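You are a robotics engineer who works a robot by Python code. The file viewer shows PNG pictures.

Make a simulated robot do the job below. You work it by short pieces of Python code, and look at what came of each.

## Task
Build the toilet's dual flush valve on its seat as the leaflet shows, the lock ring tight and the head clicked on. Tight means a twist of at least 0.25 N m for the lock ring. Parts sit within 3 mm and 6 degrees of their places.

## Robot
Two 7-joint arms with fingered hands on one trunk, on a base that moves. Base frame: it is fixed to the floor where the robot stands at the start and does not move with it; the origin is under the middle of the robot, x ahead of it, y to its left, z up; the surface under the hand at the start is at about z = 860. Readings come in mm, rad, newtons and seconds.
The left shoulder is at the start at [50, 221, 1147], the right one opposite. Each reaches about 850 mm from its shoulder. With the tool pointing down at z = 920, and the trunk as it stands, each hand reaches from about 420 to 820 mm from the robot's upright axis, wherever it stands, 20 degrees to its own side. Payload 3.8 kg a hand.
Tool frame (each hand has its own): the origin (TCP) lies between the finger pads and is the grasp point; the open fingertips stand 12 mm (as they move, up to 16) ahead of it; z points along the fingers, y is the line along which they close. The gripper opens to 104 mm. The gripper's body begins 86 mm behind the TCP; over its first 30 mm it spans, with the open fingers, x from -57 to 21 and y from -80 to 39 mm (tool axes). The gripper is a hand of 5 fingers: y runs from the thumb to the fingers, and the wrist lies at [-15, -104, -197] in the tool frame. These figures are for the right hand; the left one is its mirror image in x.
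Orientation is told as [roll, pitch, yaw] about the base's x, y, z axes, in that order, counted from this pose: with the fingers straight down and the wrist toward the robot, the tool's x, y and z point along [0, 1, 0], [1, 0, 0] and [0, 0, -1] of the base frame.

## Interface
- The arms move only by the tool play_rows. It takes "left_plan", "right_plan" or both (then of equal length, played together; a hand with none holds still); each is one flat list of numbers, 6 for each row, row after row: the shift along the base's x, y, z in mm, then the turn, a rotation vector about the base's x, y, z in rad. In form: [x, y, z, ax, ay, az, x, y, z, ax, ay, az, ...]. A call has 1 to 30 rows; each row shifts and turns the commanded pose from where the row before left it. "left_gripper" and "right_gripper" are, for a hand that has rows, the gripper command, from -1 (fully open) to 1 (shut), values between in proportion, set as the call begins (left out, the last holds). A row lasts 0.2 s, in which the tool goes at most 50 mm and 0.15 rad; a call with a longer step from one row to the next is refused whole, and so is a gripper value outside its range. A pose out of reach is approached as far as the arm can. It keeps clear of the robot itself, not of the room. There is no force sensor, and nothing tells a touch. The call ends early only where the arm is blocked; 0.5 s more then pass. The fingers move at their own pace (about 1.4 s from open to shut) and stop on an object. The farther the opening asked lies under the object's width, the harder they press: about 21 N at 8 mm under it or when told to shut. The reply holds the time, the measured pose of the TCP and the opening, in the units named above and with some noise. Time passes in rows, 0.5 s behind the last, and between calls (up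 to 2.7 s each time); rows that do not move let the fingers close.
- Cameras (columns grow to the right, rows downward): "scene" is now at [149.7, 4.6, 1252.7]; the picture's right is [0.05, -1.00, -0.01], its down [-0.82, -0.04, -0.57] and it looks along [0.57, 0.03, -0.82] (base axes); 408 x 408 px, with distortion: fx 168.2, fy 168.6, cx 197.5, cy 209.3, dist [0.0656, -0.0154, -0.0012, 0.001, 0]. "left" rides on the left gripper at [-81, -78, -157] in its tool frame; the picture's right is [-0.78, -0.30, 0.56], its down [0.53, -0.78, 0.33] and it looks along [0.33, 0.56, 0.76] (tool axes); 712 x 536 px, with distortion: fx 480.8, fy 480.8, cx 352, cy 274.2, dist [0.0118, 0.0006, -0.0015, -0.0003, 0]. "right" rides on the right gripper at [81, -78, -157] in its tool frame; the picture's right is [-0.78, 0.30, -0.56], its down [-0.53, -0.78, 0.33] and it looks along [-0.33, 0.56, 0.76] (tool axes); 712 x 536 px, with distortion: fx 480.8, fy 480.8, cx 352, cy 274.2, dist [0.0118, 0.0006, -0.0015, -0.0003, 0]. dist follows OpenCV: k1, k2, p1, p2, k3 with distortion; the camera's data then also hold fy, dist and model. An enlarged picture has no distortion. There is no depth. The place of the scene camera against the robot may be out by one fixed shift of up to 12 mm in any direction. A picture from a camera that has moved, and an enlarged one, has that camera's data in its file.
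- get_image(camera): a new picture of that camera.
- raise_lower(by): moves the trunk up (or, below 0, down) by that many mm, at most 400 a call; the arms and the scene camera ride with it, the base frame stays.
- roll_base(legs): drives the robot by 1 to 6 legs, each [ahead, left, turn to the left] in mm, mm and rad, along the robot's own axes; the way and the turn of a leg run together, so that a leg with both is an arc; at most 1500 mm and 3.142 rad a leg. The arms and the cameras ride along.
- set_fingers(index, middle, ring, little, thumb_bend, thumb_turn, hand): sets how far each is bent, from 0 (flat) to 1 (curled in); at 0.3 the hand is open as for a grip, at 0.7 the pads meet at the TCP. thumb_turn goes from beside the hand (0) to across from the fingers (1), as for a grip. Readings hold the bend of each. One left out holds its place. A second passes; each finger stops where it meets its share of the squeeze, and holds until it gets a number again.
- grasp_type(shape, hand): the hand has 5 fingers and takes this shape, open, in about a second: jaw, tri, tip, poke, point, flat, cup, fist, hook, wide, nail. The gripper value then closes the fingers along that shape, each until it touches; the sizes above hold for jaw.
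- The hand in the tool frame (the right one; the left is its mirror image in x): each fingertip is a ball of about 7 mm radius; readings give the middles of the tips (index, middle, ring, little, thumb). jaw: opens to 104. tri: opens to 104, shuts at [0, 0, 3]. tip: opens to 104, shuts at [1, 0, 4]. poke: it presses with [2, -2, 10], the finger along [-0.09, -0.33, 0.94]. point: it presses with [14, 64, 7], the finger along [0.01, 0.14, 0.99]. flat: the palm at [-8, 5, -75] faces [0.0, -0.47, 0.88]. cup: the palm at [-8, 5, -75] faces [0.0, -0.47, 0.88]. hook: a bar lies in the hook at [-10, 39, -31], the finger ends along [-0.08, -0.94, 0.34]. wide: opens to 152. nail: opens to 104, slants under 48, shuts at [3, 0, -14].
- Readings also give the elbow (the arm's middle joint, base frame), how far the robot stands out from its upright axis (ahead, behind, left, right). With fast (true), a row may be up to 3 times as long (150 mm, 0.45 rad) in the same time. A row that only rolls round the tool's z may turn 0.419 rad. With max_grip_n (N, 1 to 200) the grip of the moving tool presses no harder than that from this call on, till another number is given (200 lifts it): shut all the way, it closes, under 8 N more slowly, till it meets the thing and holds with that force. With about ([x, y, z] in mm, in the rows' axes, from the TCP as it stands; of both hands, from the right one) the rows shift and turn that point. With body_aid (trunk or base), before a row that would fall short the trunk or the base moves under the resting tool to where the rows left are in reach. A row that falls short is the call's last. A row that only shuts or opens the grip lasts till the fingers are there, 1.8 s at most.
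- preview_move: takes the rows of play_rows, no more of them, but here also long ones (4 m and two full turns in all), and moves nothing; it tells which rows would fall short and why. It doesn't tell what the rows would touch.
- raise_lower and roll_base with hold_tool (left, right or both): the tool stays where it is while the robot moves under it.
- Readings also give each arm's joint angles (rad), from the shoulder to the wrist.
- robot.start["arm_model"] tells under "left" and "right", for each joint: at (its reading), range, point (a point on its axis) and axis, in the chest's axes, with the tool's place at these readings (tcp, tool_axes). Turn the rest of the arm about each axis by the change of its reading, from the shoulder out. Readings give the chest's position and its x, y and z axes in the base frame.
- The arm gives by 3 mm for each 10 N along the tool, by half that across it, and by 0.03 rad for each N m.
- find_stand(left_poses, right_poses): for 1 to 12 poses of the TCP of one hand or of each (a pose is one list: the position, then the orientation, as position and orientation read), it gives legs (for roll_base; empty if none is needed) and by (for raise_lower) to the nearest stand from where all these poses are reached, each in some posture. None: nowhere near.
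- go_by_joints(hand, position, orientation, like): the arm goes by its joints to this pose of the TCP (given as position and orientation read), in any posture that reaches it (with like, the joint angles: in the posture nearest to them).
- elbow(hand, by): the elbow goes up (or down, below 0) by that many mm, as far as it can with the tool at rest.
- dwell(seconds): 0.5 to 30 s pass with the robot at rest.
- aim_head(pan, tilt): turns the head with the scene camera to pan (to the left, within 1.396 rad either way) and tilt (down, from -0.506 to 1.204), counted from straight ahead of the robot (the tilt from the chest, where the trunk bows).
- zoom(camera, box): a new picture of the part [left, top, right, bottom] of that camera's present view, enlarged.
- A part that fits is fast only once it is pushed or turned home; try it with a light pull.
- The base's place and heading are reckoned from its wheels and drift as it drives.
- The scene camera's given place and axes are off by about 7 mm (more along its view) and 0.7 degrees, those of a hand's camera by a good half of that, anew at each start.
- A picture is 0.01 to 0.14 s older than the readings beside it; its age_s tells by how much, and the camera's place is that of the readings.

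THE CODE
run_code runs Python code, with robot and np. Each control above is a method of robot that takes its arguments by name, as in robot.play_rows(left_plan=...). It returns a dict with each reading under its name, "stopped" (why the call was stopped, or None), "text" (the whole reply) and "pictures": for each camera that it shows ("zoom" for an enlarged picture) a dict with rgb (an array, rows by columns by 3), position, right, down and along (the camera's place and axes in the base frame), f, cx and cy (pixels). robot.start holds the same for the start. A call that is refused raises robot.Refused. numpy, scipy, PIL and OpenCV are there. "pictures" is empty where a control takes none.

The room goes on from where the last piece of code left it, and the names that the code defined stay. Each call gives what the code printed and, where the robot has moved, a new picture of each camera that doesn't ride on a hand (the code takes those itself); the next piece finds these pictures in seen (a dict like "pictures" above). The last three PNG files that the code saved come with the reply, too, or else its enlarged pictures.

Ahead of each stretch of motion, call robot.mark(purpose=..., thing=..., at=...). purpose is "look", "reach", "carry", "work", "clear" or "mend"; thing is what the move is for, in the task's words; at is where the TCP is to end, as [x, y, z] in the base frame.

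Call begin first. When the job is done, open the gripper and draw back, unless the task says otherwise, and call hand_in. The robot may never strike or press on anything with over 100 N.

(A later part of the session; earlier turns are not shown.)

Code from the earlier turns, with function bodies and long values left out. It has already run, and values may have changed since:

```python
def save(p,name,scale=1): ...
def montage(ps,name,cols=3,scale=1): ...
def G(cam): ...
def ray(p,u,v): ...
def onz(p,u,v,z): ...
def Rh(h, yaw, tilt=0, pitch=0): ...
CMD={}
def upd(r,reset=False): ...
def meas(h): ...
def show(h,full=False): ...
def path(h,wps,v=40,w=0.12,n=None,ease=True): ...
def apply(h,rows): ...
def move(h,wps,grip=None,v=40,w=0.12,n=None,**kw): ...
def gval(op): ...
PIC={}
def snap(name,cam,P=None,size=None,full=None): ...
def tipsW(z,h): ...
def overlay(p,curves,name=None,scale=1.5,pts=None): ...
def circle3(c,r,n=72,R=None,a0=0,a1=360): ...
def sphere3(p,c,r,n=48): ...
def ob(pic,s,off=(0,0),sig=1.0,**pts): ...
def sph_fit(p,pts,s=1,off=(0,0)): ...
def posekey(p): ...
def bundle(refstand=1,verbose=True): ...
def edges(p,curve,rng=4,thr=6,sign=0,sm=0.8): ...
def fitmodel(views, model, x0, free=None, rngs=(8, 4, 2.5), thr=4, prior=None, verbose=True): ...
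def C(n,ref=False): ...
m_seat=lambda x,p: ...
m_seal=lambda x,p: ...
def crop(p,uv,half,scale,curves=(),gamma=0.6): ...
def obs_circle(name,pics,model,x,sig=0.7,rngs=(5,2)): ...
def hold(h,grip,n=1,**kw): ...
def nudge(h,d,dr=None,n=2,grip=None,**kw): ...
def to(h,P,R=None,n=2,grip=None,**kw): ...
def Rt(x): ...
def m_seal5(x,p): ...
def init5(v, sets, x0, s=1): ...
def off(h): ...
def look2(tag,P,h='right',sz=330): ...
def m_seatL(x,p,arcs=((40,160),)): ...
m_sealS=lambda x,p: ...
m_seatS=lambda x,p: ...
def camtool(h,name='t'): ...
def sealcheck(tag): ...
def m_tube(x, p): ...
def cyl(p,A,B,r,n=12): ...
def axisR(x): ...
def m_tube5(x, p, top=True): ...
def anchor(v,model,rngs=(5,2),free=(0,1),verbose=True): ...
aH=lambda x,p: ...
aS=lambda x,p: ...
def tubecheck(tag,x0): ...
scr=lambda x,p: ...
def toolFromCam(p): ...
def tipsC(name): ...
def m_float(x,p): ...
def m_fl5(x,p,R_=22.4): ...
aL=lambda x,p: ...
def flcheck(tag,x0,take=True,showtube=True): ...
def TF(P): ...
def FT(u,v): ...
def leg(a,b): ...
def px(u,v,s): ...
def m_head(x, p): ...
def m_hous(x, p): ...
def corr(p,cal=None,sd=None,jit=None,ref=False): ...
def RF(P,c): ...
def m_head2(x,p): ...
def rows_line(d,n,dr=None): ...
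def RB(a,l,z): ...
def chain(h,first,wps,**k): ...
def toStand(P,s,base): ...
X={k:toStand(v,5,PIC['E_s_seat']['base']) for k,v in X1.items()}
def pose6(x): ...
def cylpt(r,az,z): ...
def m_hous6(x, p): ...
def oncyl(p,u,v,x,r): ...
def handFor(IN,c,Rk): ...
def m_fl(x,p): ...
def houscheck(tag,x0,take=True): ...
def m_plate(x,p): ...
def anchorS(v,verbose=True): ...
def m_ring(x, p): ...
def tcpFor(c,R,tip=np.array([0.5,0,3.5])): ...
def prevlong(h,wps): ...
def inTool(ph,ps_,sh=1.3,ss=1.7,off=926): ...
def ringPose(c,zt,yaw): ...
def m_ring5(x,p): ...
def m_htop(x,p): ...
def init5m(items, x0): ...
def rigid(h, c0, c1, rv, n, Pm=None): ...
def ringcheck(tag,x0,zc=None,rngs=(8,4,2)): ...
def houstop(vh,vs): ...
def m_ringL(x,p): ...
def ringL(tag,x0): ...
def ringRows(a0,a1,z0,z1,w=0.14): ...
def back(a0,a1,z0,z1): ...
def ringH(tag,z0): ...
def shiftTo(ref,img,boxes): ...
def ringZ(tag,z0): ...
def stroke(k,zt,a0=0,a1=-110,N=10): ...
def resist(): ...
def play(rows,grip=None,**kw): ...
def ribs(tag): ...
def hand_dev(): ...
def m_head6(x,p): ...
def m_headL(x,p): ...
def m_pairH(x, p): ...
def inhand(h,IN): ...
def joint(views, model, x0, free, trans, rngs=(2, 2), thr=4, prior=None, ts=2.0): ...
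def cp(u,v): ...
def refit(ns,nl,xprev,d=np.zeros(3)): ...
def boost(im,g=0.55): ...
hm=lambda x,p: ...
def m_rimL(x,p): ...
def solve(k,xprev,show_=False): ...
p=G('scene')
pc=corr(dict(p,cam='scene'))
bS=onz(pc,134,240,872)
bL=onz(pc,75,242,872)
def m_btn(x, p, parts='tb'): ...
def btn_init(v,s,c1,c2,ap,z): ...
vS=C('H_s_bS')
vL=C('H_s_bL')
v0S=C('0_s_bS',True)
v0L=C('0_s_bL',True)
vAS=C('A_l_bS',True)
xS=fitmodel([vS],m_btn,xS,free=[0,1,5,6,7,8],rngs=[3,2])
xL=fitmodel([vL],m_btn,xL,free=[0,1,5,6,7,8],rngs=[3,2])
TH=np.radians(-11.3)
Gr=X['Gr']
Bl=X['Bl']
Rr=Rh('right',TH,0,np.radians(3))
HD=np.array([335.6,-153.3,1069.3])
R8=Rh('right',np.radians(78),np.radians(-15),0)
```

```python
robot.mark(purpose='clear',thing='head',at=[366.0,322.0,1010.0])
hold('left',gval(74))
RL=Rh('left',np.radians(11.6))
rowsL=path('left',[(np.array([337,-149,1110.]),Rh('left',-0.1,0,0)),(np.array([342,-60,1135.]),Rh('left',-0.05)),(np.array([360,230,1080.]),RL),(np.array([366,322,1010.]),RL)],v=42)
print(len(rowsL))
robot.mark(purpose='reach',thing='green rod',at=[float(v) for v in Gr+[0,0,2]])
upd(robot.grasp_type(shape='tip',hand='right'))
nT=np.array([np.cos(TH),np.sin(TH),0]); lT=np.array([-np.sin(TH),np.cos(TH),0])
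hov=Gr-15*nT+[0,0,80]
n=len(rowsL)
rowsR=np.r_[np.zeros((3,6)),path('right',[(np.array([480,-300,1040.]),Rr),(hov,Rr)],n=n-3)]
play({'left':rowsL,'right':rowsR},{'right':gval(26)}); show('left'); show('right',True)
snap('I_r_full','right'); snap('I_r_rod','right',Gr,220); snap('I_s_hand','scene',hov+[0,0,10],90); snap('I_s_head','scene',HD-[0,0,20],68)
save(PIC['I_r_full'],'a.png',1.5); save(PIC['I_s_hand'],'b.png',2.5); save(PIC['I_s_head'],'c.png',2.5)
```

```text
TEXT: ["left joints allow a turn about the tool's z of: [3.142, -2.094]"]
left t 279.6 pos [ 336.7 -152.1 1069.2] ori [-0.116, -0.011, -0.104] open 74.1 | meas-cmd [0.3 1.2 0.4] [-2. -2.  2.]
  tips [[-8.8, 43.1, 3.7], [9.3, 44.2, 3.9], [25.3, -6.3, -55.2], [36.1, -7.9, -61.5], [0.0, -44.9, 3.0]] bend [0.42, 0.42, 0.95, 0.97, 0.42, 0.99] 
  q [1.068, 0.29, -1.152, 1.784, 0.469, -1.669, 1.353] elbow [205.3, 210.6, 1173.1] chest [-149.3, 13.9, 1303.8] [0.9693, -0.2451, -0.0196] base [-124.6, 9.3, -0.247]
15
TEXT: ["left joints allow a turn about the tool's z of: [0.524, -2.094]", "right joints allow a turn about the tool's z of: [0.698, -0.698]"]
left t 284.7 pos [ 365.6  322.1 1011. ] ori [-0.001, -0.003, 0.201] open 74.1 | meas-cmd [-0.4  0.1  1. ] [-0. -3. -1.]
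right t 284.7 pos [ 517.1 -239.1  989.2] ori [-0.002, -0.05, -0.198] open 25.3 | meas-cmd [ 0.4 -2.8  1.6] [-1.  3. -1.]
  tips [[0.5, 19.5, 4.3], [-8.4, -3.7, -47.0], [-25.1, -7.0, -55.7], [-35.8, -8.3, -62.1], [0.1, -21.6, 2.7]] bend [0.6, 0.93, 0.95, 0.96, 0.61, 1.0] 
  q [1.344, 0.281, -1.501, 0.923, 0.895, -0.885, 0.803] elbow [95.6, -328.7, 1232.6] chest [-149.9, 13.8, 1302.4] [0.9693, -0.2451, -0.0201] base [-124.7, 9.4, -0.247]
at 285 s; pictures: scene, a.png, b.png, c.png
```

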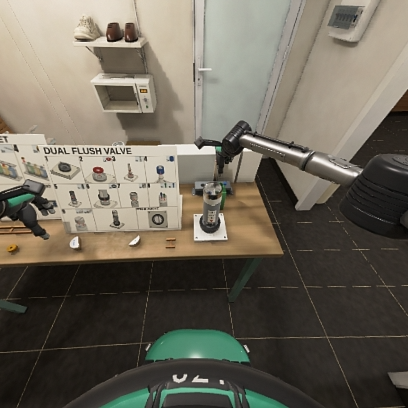

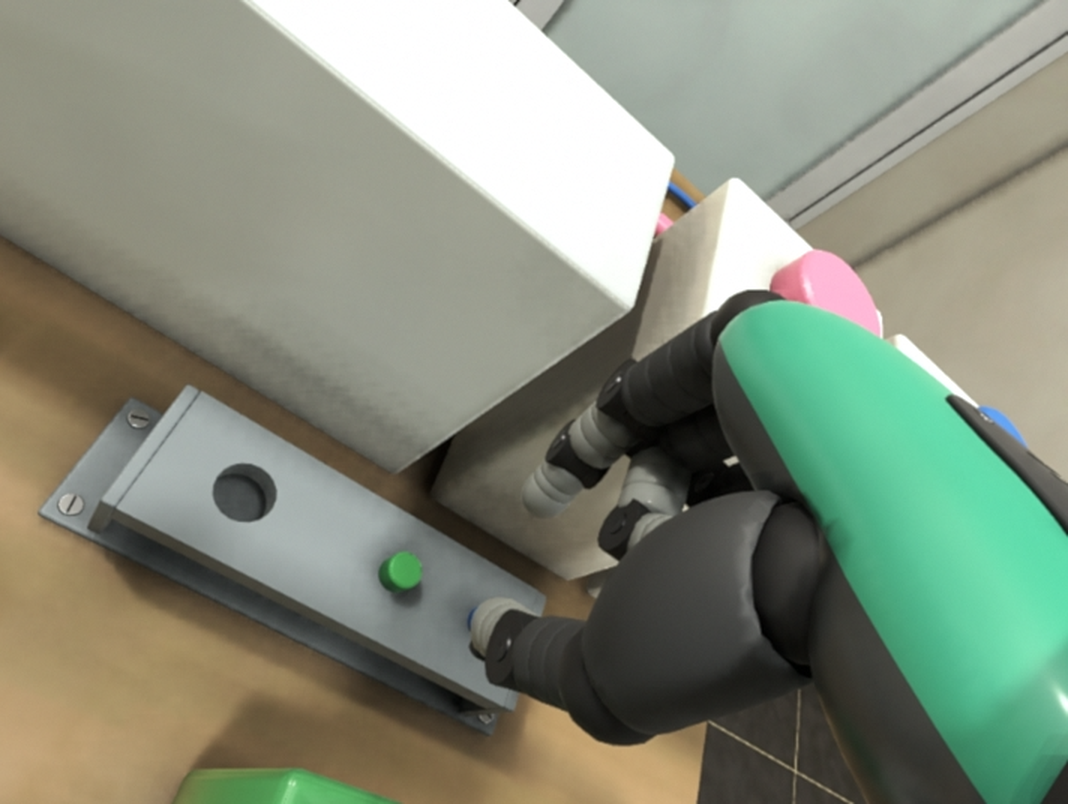

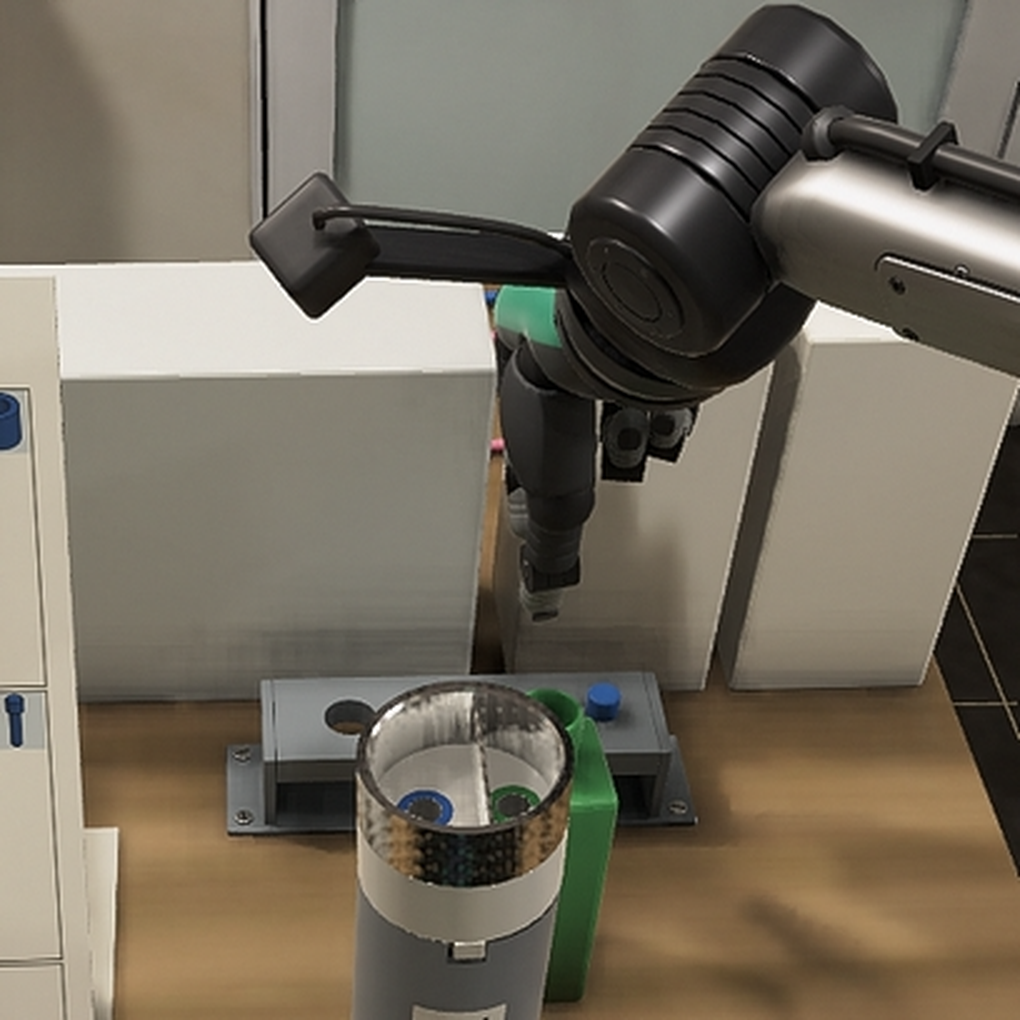

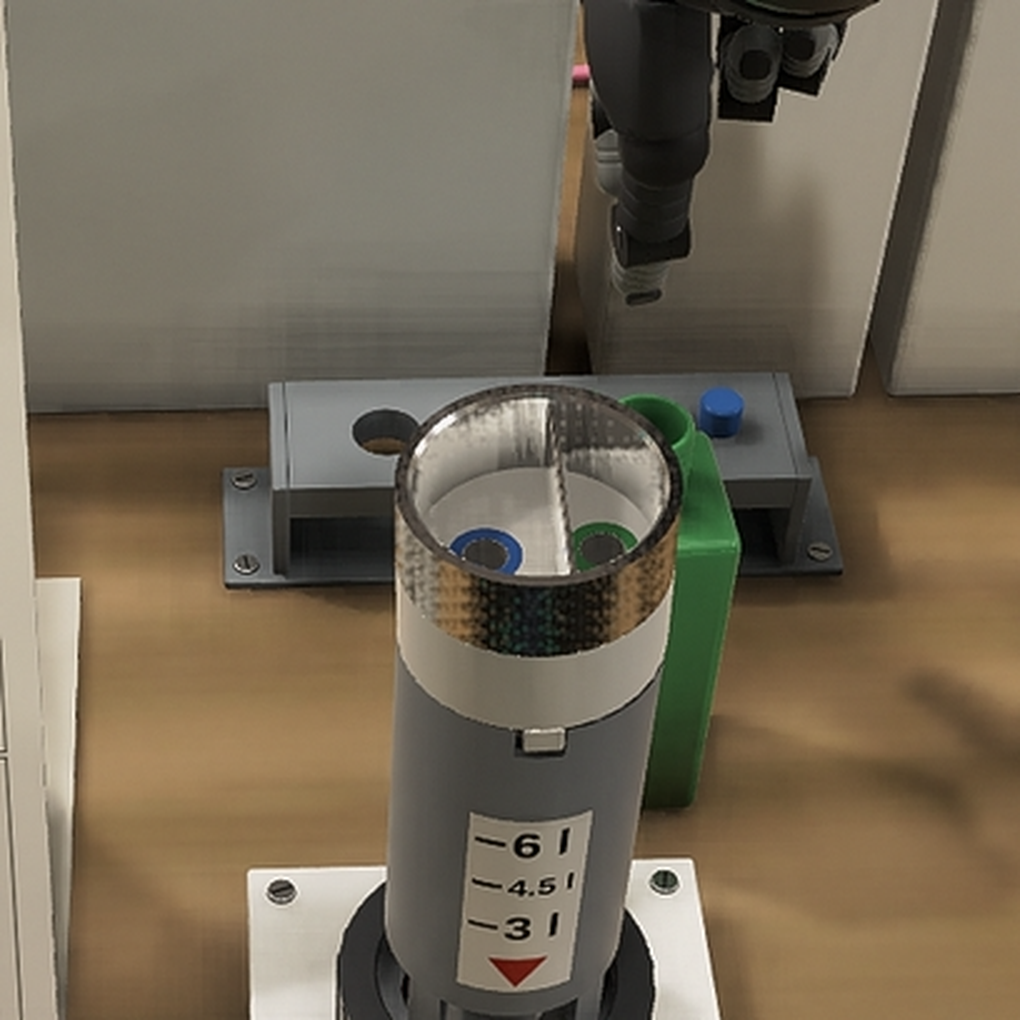

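```python
v=C('I_r_full'); Pt,Rt=toolFromCam(PIC['I_r_full']); print('tool from cam',Pt,'meas',meas('right')[0])
def intool(v,u,w,xt,s=1.5):
    o,d=ray(v,*px(u,w,s)); o=Rt.T@(o-Pt); d=Rt.T@d; t=(xt-o[0])/d[0]; return o+t*d
for nm,(u,w),xt in [('tip',(541,496),0.5),('DIP',(560,447),10),('PIP',(612,388),12),('PIPout',(627,360),5),('MCPout',(748,291),6),('MCP2',(720,310),8),('thumbtip',(490,618),0),('thIP',(503,647),9),('thbase',(620,742),0),('th2',(690,728),0)]:
    print(nm,intool(v,u,w,xt))
rel=lambda q:np.array([(q-Gr)@nT,(q-Gr)@lT,q[2]])
for nm,(u,w),z in [('can',(433,497),860),('can',(565,578),860),('box',(395,472),860),('box',(0,238),860),('boxtop',(630,310),1017),('rod',(404,570),907.5),('bottle',(195,771),964),('bottle',(300,771),964)]:
    print(nm,rel(onz(v,*px(u,w,1.5),z)))
tp=tipsC('I_r_full')
overlay(v,[sphere3(v,tp[0],7) if False else circle3(tp[0],0.1,3),circle3(tp[4],0.1,3),circle3(Gr,6.25,24),circle3(Bl,6.25,24)],'a.png',1.5)
save(PIC['I_r_rod'],'b.png',1.5)
```

```text
tool from cam [ 518.4  -239.23  989.89] meas [ 517.1 -239.1  989.2]
tip [ 0.5  19.62  5.36]
DIP [ 10.    23.79 -14.13]
PIP [ 12.    33.53 -34.12]
PIPout [  5.    52.91 -25.45]
MCPout [  6.    50.68 -69.05]
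MCP2 [  8.    46.39 -63.33]
thumbtip [  0.   -16.79  11.04]
thIP [  9.   -31.27 -17.56]
thbase [  0.   -47.37 -52.23]
th2 [  0.   -44.92 -68.31]
can [ 57.6  -15.68 860.  ]
can [ 57.46 -96.22 860.  ]
box [ 58.37   5.64 860.  ]
box [ 55.75 177.69 860.  ]
boxtop [  57.49    5.35 1017.  ]
rod [  0.34   0.07 907.5 ]
bottle [-83.97  45.08 964.  ]
bottle [-76.55  23.94 964.  ]
at 285 s; pictures: a.png, b.png
```

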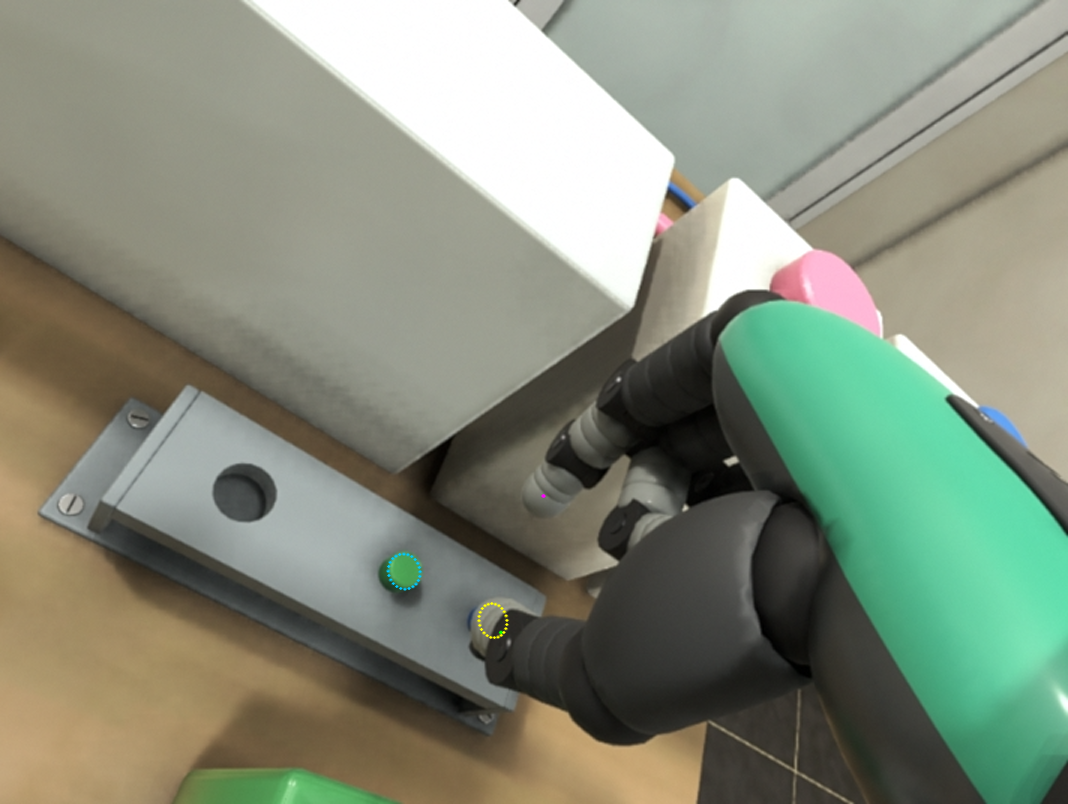

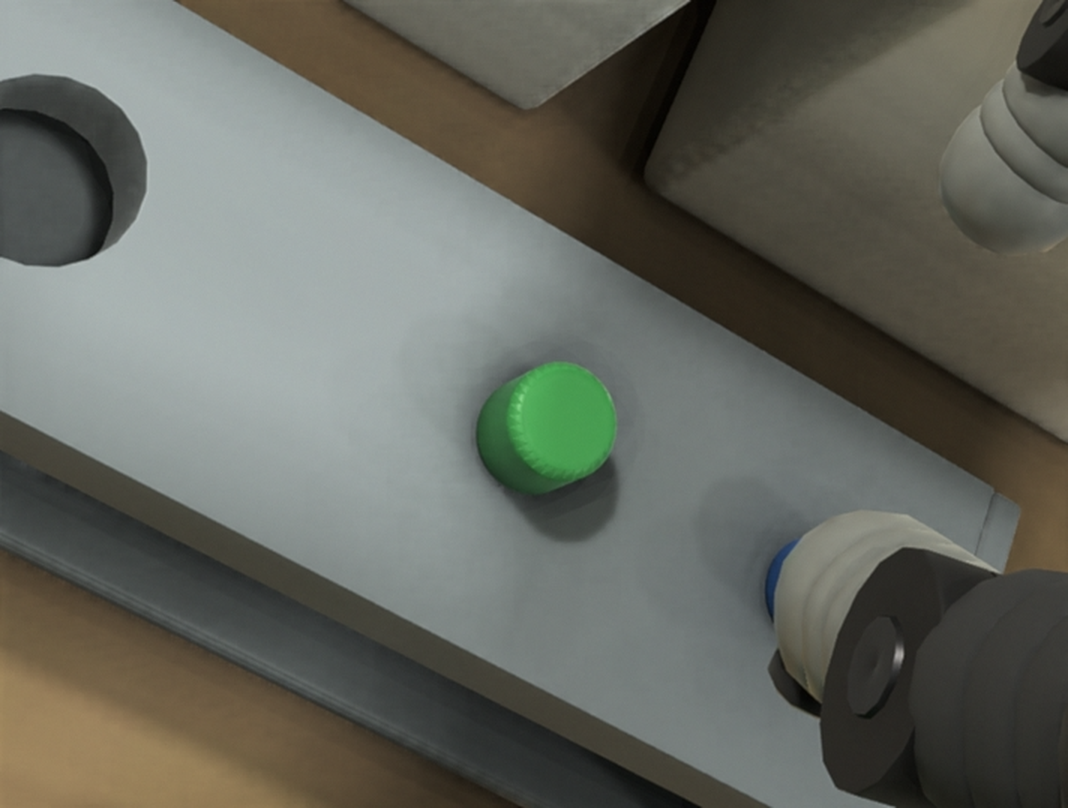

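```python
v=C('I_r_rod')
def m_rodtop(x,p):
    c=np.array(x[:3]); o=np.array(p['position'])-c; az=np.degrees(np.arctan2(o[1],o[0]))
    return [circle3(c-[0,0,0.6],x[3]-0.3,24,a0=az+100,a1=az+260),circle3(c-[0,0,x[4]],x[3],24,a0=az-80,a1=az+80)]+cyl(p,c-[0,0,2],c-[0,0,x[4]-1],x[3],6)
xr=fitmodel([v],m_rodtop,np.r_[Gr,6.25,9],free=[0,1,3,4],rngs=[5,3,2])
print('rod in tool',Rt.T@(xr[:3]-Pt))
snap('I_r_tips','right',(tp[0]+tp[4])/2,170); v2=C('I_r_tips')
snap('I_s_tips','scene',tp[4],34); v3=C('I_s_tips')
overlay(v,m_rodtop(xr,v),'a.png',1.5); overlay(v2,[sphere3(v2,tp[0],7),sphere3(v2,tp[4],7)],'b.png',1.5)
overlay(v3,[sphere3(v3,tp[0],7),sphere3(v3,tp[4],7)],'c.png',2.5)
```

```text
fit [ 532.45 -240.4   907.58    6.59   10.21] n 41 med 0.14
rod in tool [ 1.78  9.84 82.91]
at 285 s; pictures: a.png, b.png, c.png
```

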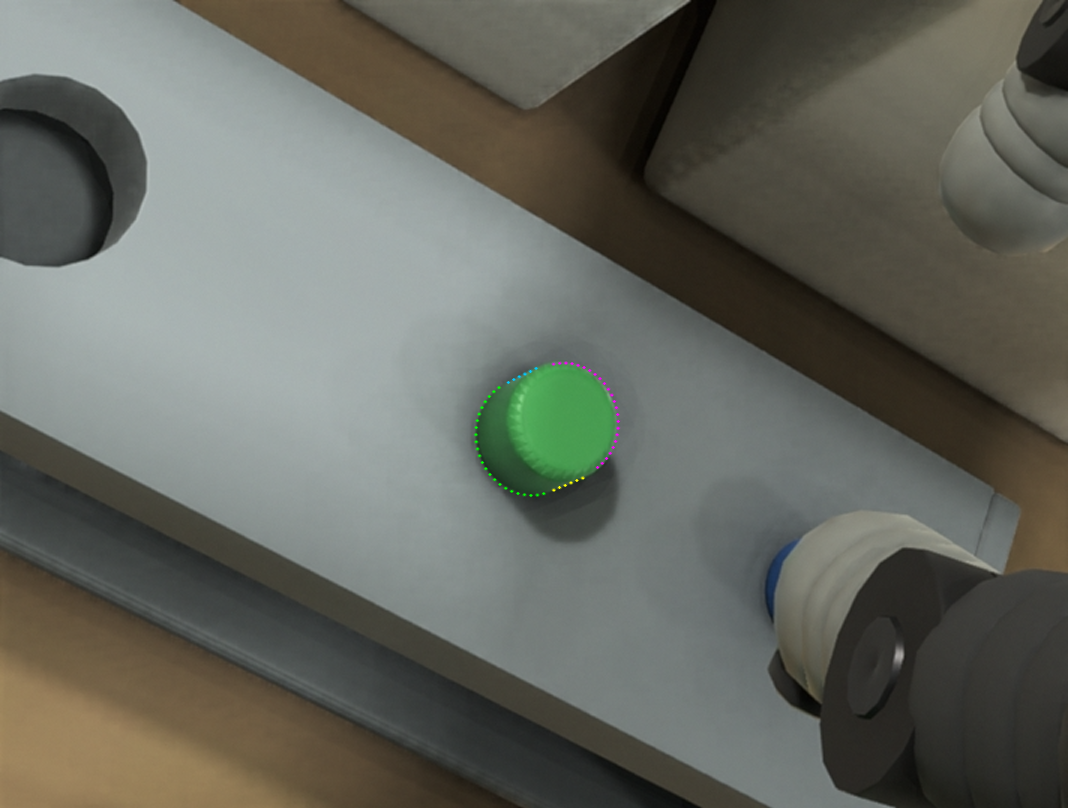

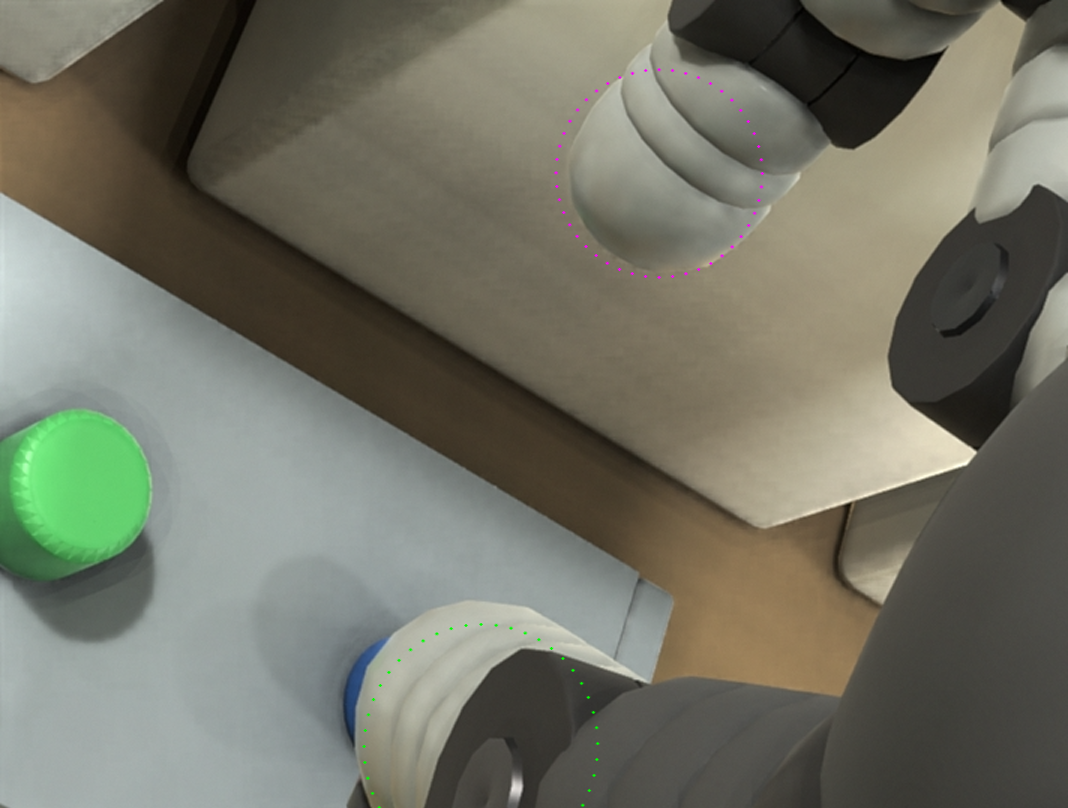

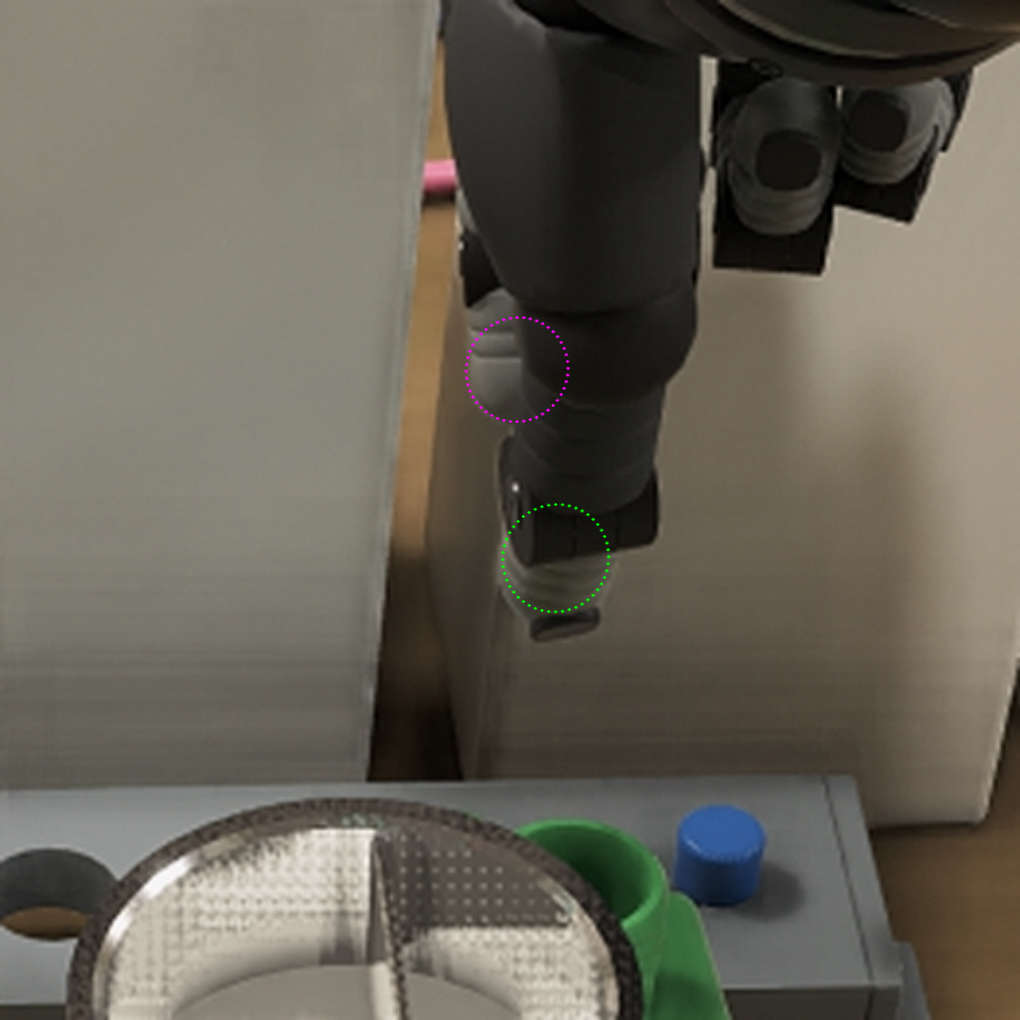

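```python
rodT=Rt.T@(xr[:3]-Pt); d=Rt@(rodT-np.array([0.3,-1,1.7])); print(d)
Pm=meas('right')[0]; Pc=CMD['right'][0]
tgt=Pc+d+0.5*(Pm-Pc)   # half of the lag tends to go
print(tgt)
move('right',[(tgt+[-3,0,35],Rr),(tgt+[0,0,4],Rr)],v=22); show('right',True)
def rodlook(name,P,x0=None):
    snap(name,'right',P,170); v=C(name); Pt,Rt=toolFromCam(PIC[name])
    return v,Pt,Rt
v,Pt,Rt=rodlook('I_r_rod2',Gr+[0,0,-2]); save(v,'a.png',1.5)
snap('I_s_rod2','scene',Gr+[0,0,40],68); save(PIC['I_s_rod2'],'b.png',2)
print(Pt, Rt.T@(xr[:3]-Pt))
```

```text
[ 14.88  -1.63 -80.57]
[ 531.78 -239.33  907.83]
TEXT: ["right joints allow a turn about the tool's z of: [0.175, -0.175]"]
right t 286.3 pos [ 533.5 -238.3  913.4] ori [-0.001, -0.05, -0.198] open 25.3 | meas-cmd [1.7 1.  1.6] [-0.  3. -1.]
right t 286.3 pos [ 533.5 -238.3  913.4] ori [-0.001, -0.05, -0.198] open 25.3 | meas-cmd [1.7 1.  1.6] [-0.  3. -1.]
  tips [[0.5, 19.5, 4.3], [-8.4, -3.7, -47.0], [-25.1, -7.0, -55.7], [-35.8, -8.3, -62.1], [0.1, -21.6, 2.7]] bend [0.6, 0.93, 0.95, 0.96, 0.61, 1.0] 
  q [1.234, 0.059, -1.471, 0.492, 0.927, -0.679, 0.632] elbow [105.5, -265.6, 1200.3] chest [-149.8, 13.9, 1302.4] [0.9693, -0.2451, -0.0201] base [-124.7, 9.4, -0.247]
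[ 532.93 -240.88  913.08] [ 0.39 -0.84  5.46]
at 286 s; pictures: scene, a.png, b.png
```

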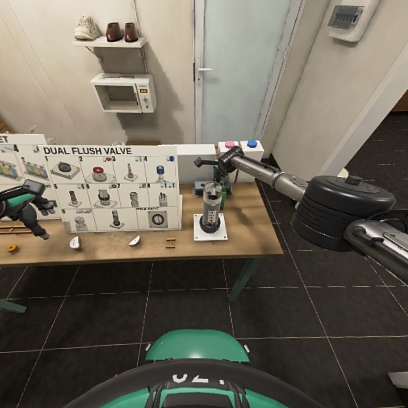

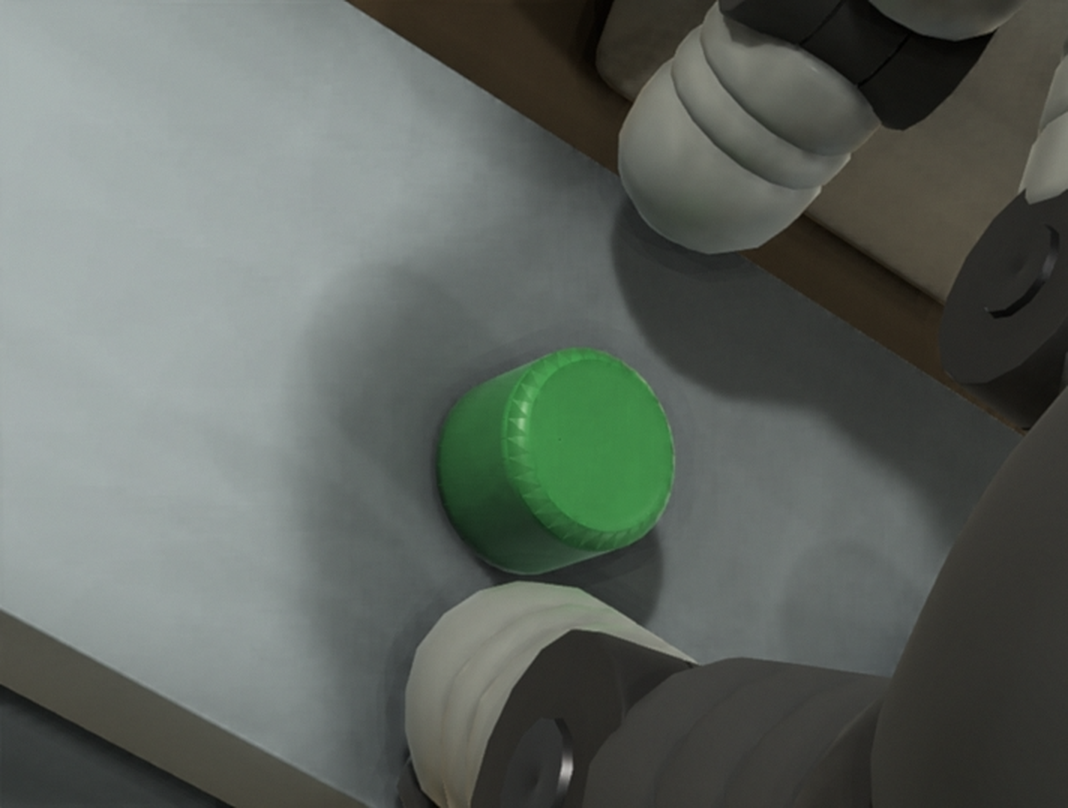

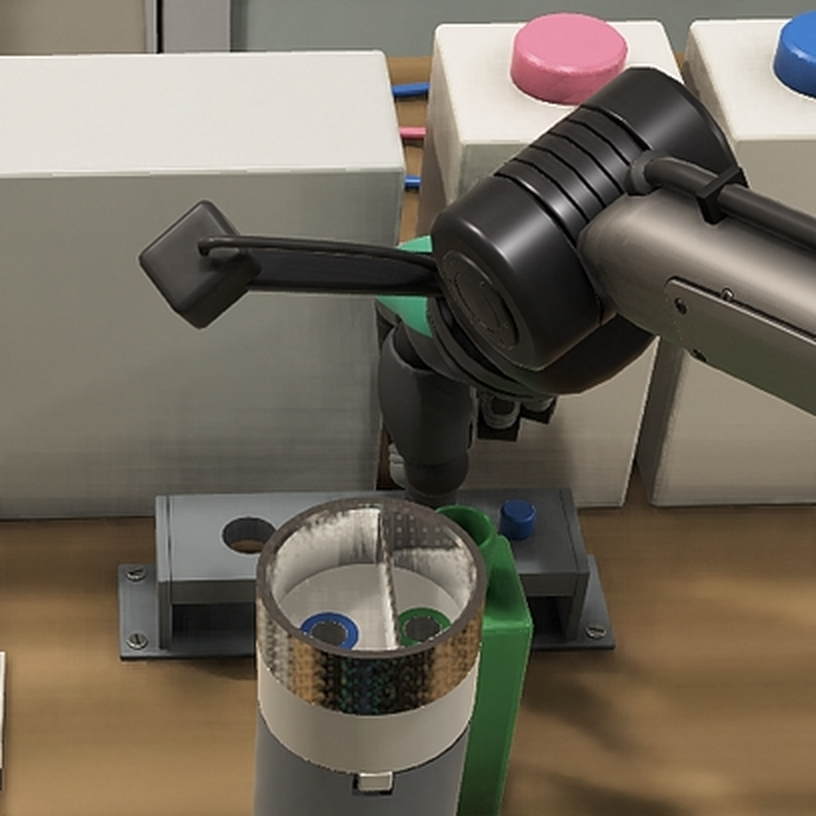

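```python
x0=xr.copy(); x0[:3]=onz(v,*px(597,443,1.5),xr[2])
xr2=fitmodel([v],m_rodtop,x0,free=[0,1,3,4],rngs=[8,4,2])
print('rod in tool',Rt.T@(xr2[:3]-Pt))
tp=tipsC('I_r_rod2')
overlay(v,m_rodtop(xr2,v)+[sphere3(v,tp[0],7),sphere3(v,tp[4],7)],'a.png',1.5)
```

```text
fit [ 530.84 -239.83  907.58    6.54    9.39] n 46 med 0.12
rod in tool [ 0.62 -2.52  5.38]
at 286 s; pictures: a.png
```

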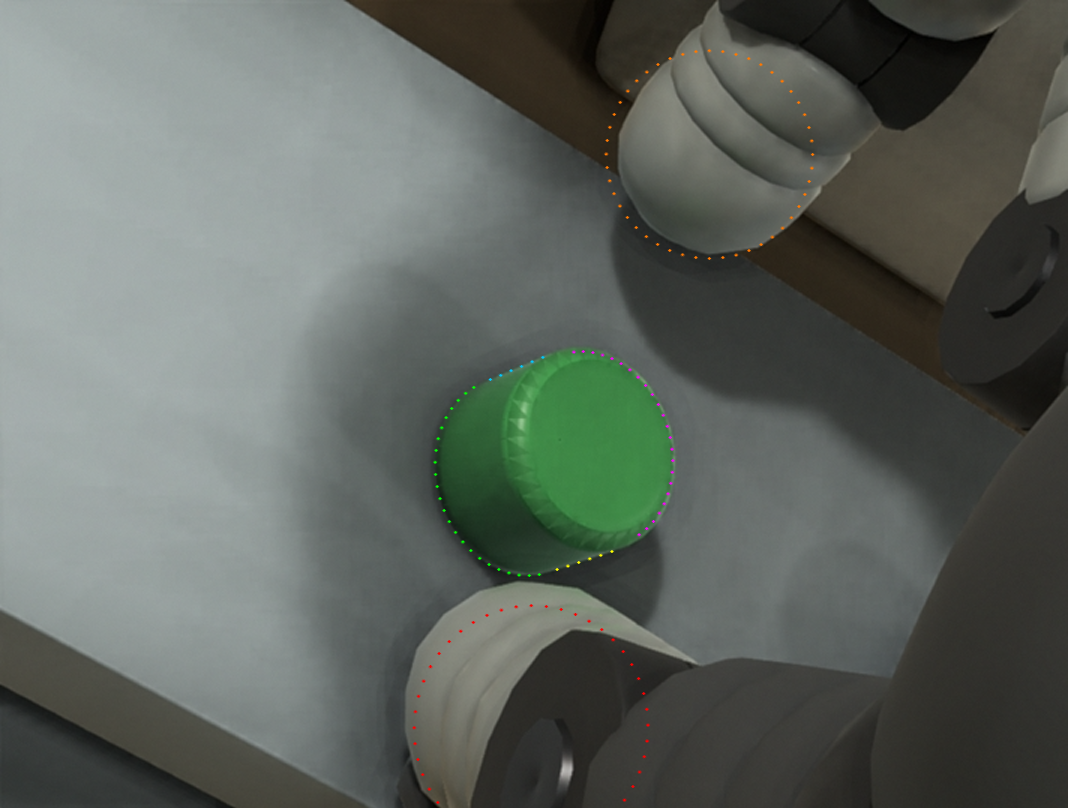

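```python
d=Rt@np.array([0.4,-2.1,0])+[0,0,-4.8]; print(d)
nudge('right',d,n=2)
v,Pt,Rt=rodlook('I_r_rod3',Gr+[0,0,-2])
x0=xr2.copy(); xr3=fitmodel([v],m_rodtop,x0,free=[0,1],rngs=[25,12,6,3,2]); print('rod in tool',Rt.T@(xr3[:3]-Pt))
overlay(v,m_rodtop(xr3,v),'a.png',1.5)
```

```text
[-1.98  0.8  -4.9 ]
TEXT: ["right joints allow a turn about the tool's z of: [0.175, -0.175]"]
right t 287.3 pos [ 532.  -238.6  913.3] ori [-0.001, -0.048, -0.195] open 27.5 | meas-cmd [ 2.2 -0.1  6.4] [0. 5. 2.]
fit [ 531.76 -239.11  907.58    6.54    9.39] n 43 med 0.16
rod in tool [-0.47 -0.56  4.79]
at 287 s; pictures: scene, a.png
```

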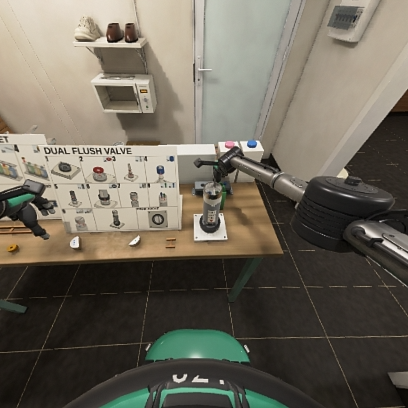

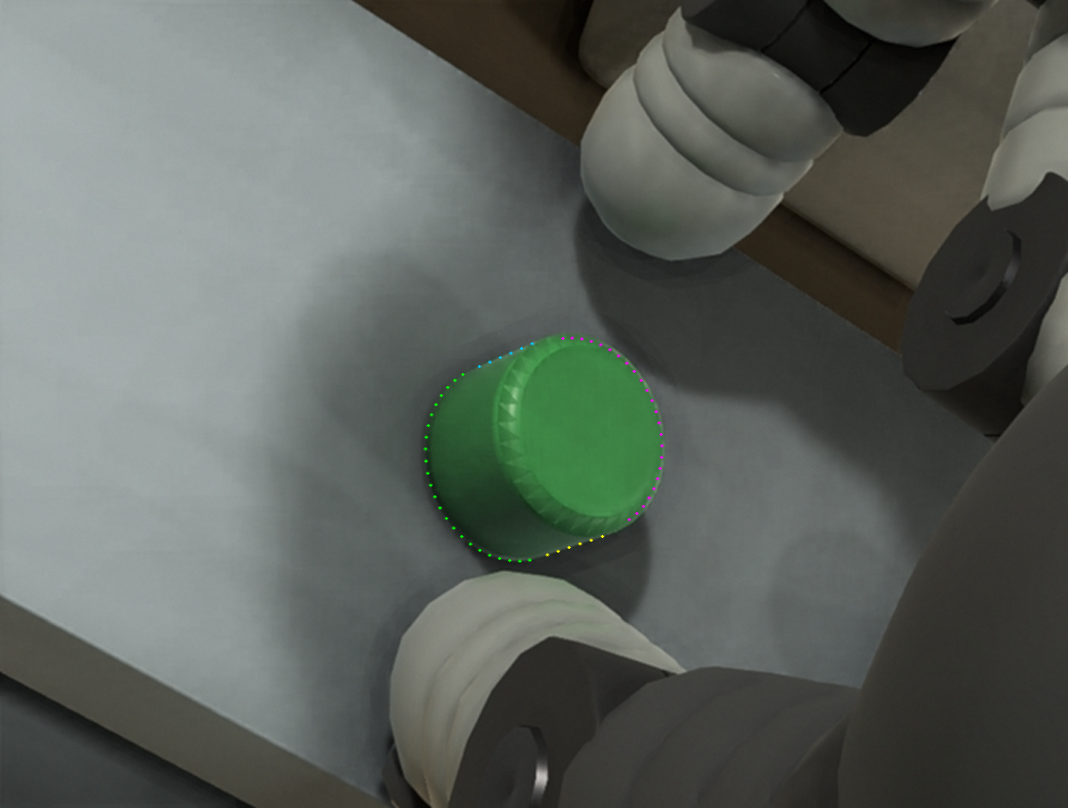

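```python
rows=np.tile(np.r_[0,0,3.3,0.04*lT]/2,(2,1))
print(robot.preview_move(right_plan=[float(v) for v in rows.ravel()])['text'])
play({'right':rows}); show('right',True)
v,Pt,Rt=rodlook('I_r_rod4',Gr+[0,0,-2])
xr4=fitmodel([v],m_rodtop,xr3,free=[0,1],rngs=[25,12,6,3,2]); print('rod in tool',Rt.T@(xr4[:3]-Pt))
overlay(v,m_rodtop(xr4,v),'a.png',1.5)
```

```text
every row is in reach
right fingertips at the last pose, as now bent (base frame): [[551.0, -243.0, 906.0], [525.0, -247.0, 957.0], [519.0, -262.0, 965.0], [516.0, -273.0, 972.0], [512.0, -237.0, 908.0]]
TEXT: ["right joints allow a turn about the tool's z of: [0.175, -0.175]"]
right t 288.2 pos [ 532.  -238.3  911.7] ori [0.002, -0.014, -0.193] open 28.4 | meas-cmd [2.2 0.2 1.5] [ 2. -2.  4.]
  tips [[0.5, 19.5, 4.3], [-8.4, -3.7, -47.0], [-25.1, -7.0, -55.7], [-35.8, -8.3, -62.1], [0.1, -24.2, 3.2]] bend [0.6, 0.93, 0.95, 0.96, 0.59, 1.0] 
  q [1.241, -0.019, -1.442, 0.34, 1.019, -0.675, 0.499] elbow [111.3, -243.1, 1205.3] chest [-149.7, 14.8, 1302.2] [0.9693, -0.2452, -0.0191] base [-124.6, 9.4, -0.247]
fit [ 531.94 -240.26  907.58    6.54    9.39] n 41 med 0.48
rod in tool [-1.02  0.51  5.02]
at 288 s; pictures: scene, a.png
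```

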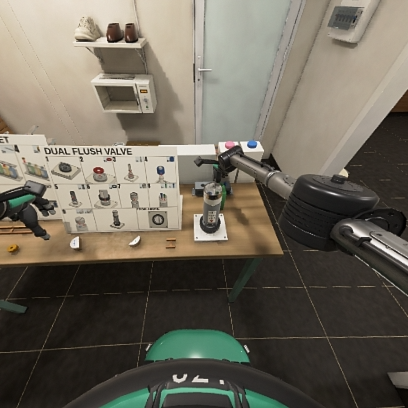

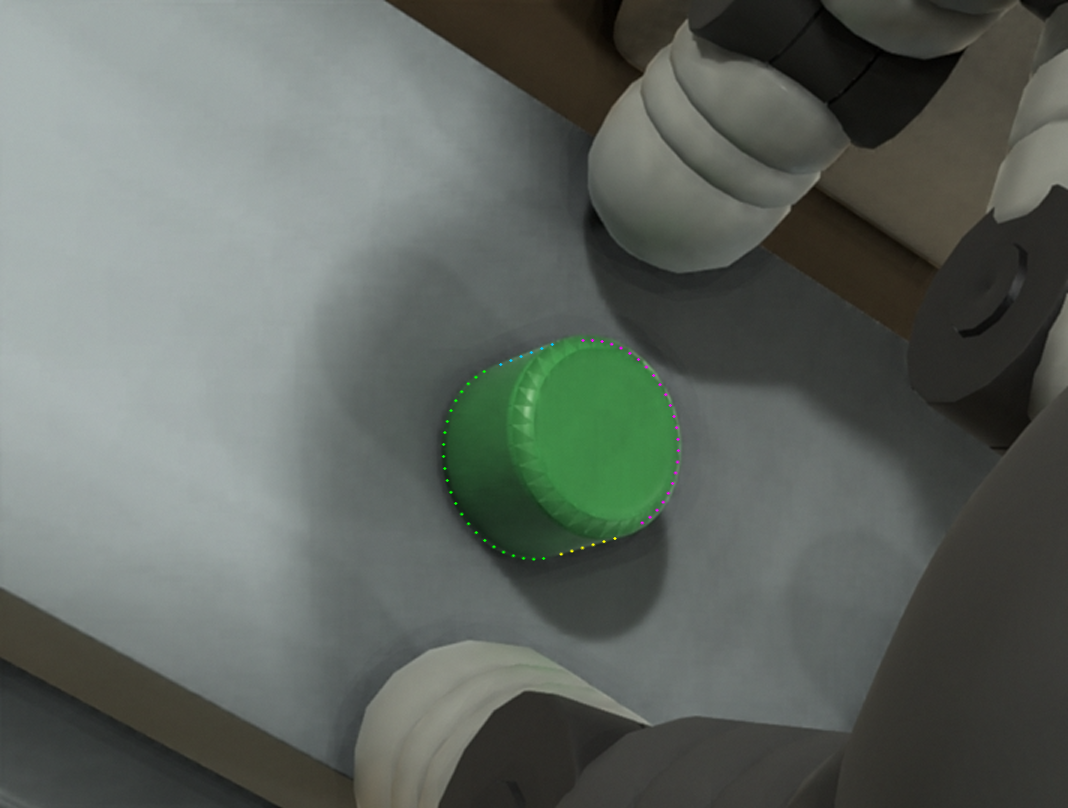

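```python
hold('right',1.0,max_grip_n=5)
v,Pt,Rt=rodlook('I_r_rod5',Gr+[0,0,-2]); save(v,'a.png',1.2)
```

```text
TEXT: ["right joints allow a turn about the tool's z of: [0.175, -0.175]"]
right t 289.0 pos [ 529.7 -238.8  910.7] ori [0.003, -0.011, -0.195] open 22.9 | meas-cmd [-0.1 -0.3  0.5] [3. 1. 2.]
  tips [[0.7, 13.0, 3.3], [-8.8, -4.1, -52.5], [-26.1, -5.9, -60.0], [-36.2, -6.8, -66.4], [0.8, -22.0, 3.1]] bend [0.66, 0.97, 0.98, 0.99, 0.6, 1.0] 
  q [1.239, -0.017, -1.443, 0.344, 1.018, -0.681, 0.503] elbow [111.3, -243.1, 1205.3] chest [-149.9, 13.4, 1303.1] [0.9693, -0.2451, -0.0188] base [-124.8, 9.4, -0.247]
at 289 s; pictures: scene, a.png
```

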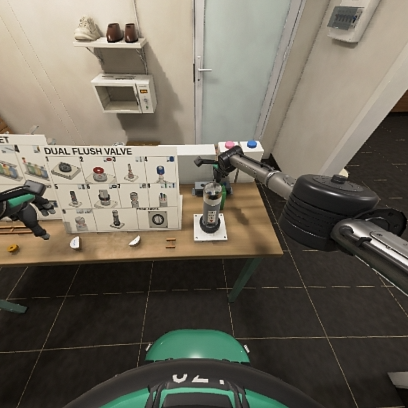

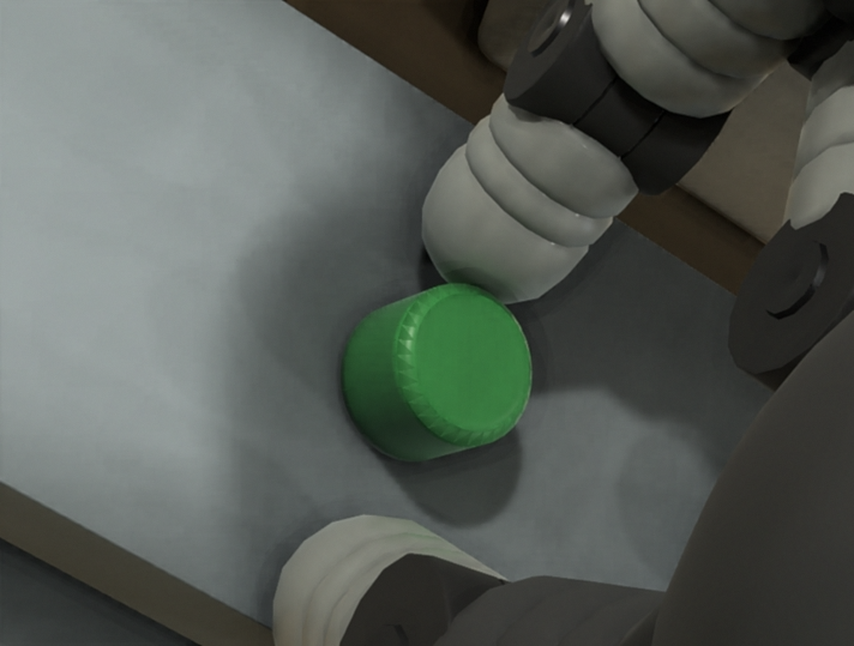

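```python
v4=C('I_r_rod4'); P4,R4=toolFromCam(PIC['I_r_rod4'])
for u,w in [(0,588),(345,775),(390,0),(590,135),(900,330)]:
    q=onz(v4,*px(u,w,1.5),898.2); print(R4.T@(q-P4), (q-xr4[:3])@nT)
tp=tipsC('I_r_rod5')
snap('I_r_th','right',tp[4]+[0,0,-5],130); v=C('I_r_th')
overlay(v,[sphere3(v,tp[4],7),sphere3(v,tp[4],8.3)],'a.png',1.5)
snap('I_r_full5','right'); save(PIC['I_r_full5'],'b.png',1.5)
```

```text
[ 29.06 -24.    14.16] -24.430387012825463
[  3.63 -24.06  14.1 ] -24.46365778554994
[20.66 24.75 14.75] 24.334679604473575
[ 2.71 24.37 14.7 ] 23.974370323631437
[-26.81  24.77  14.64] 24.41160904125963
at 289 s; pictures: a.png, b.png
```

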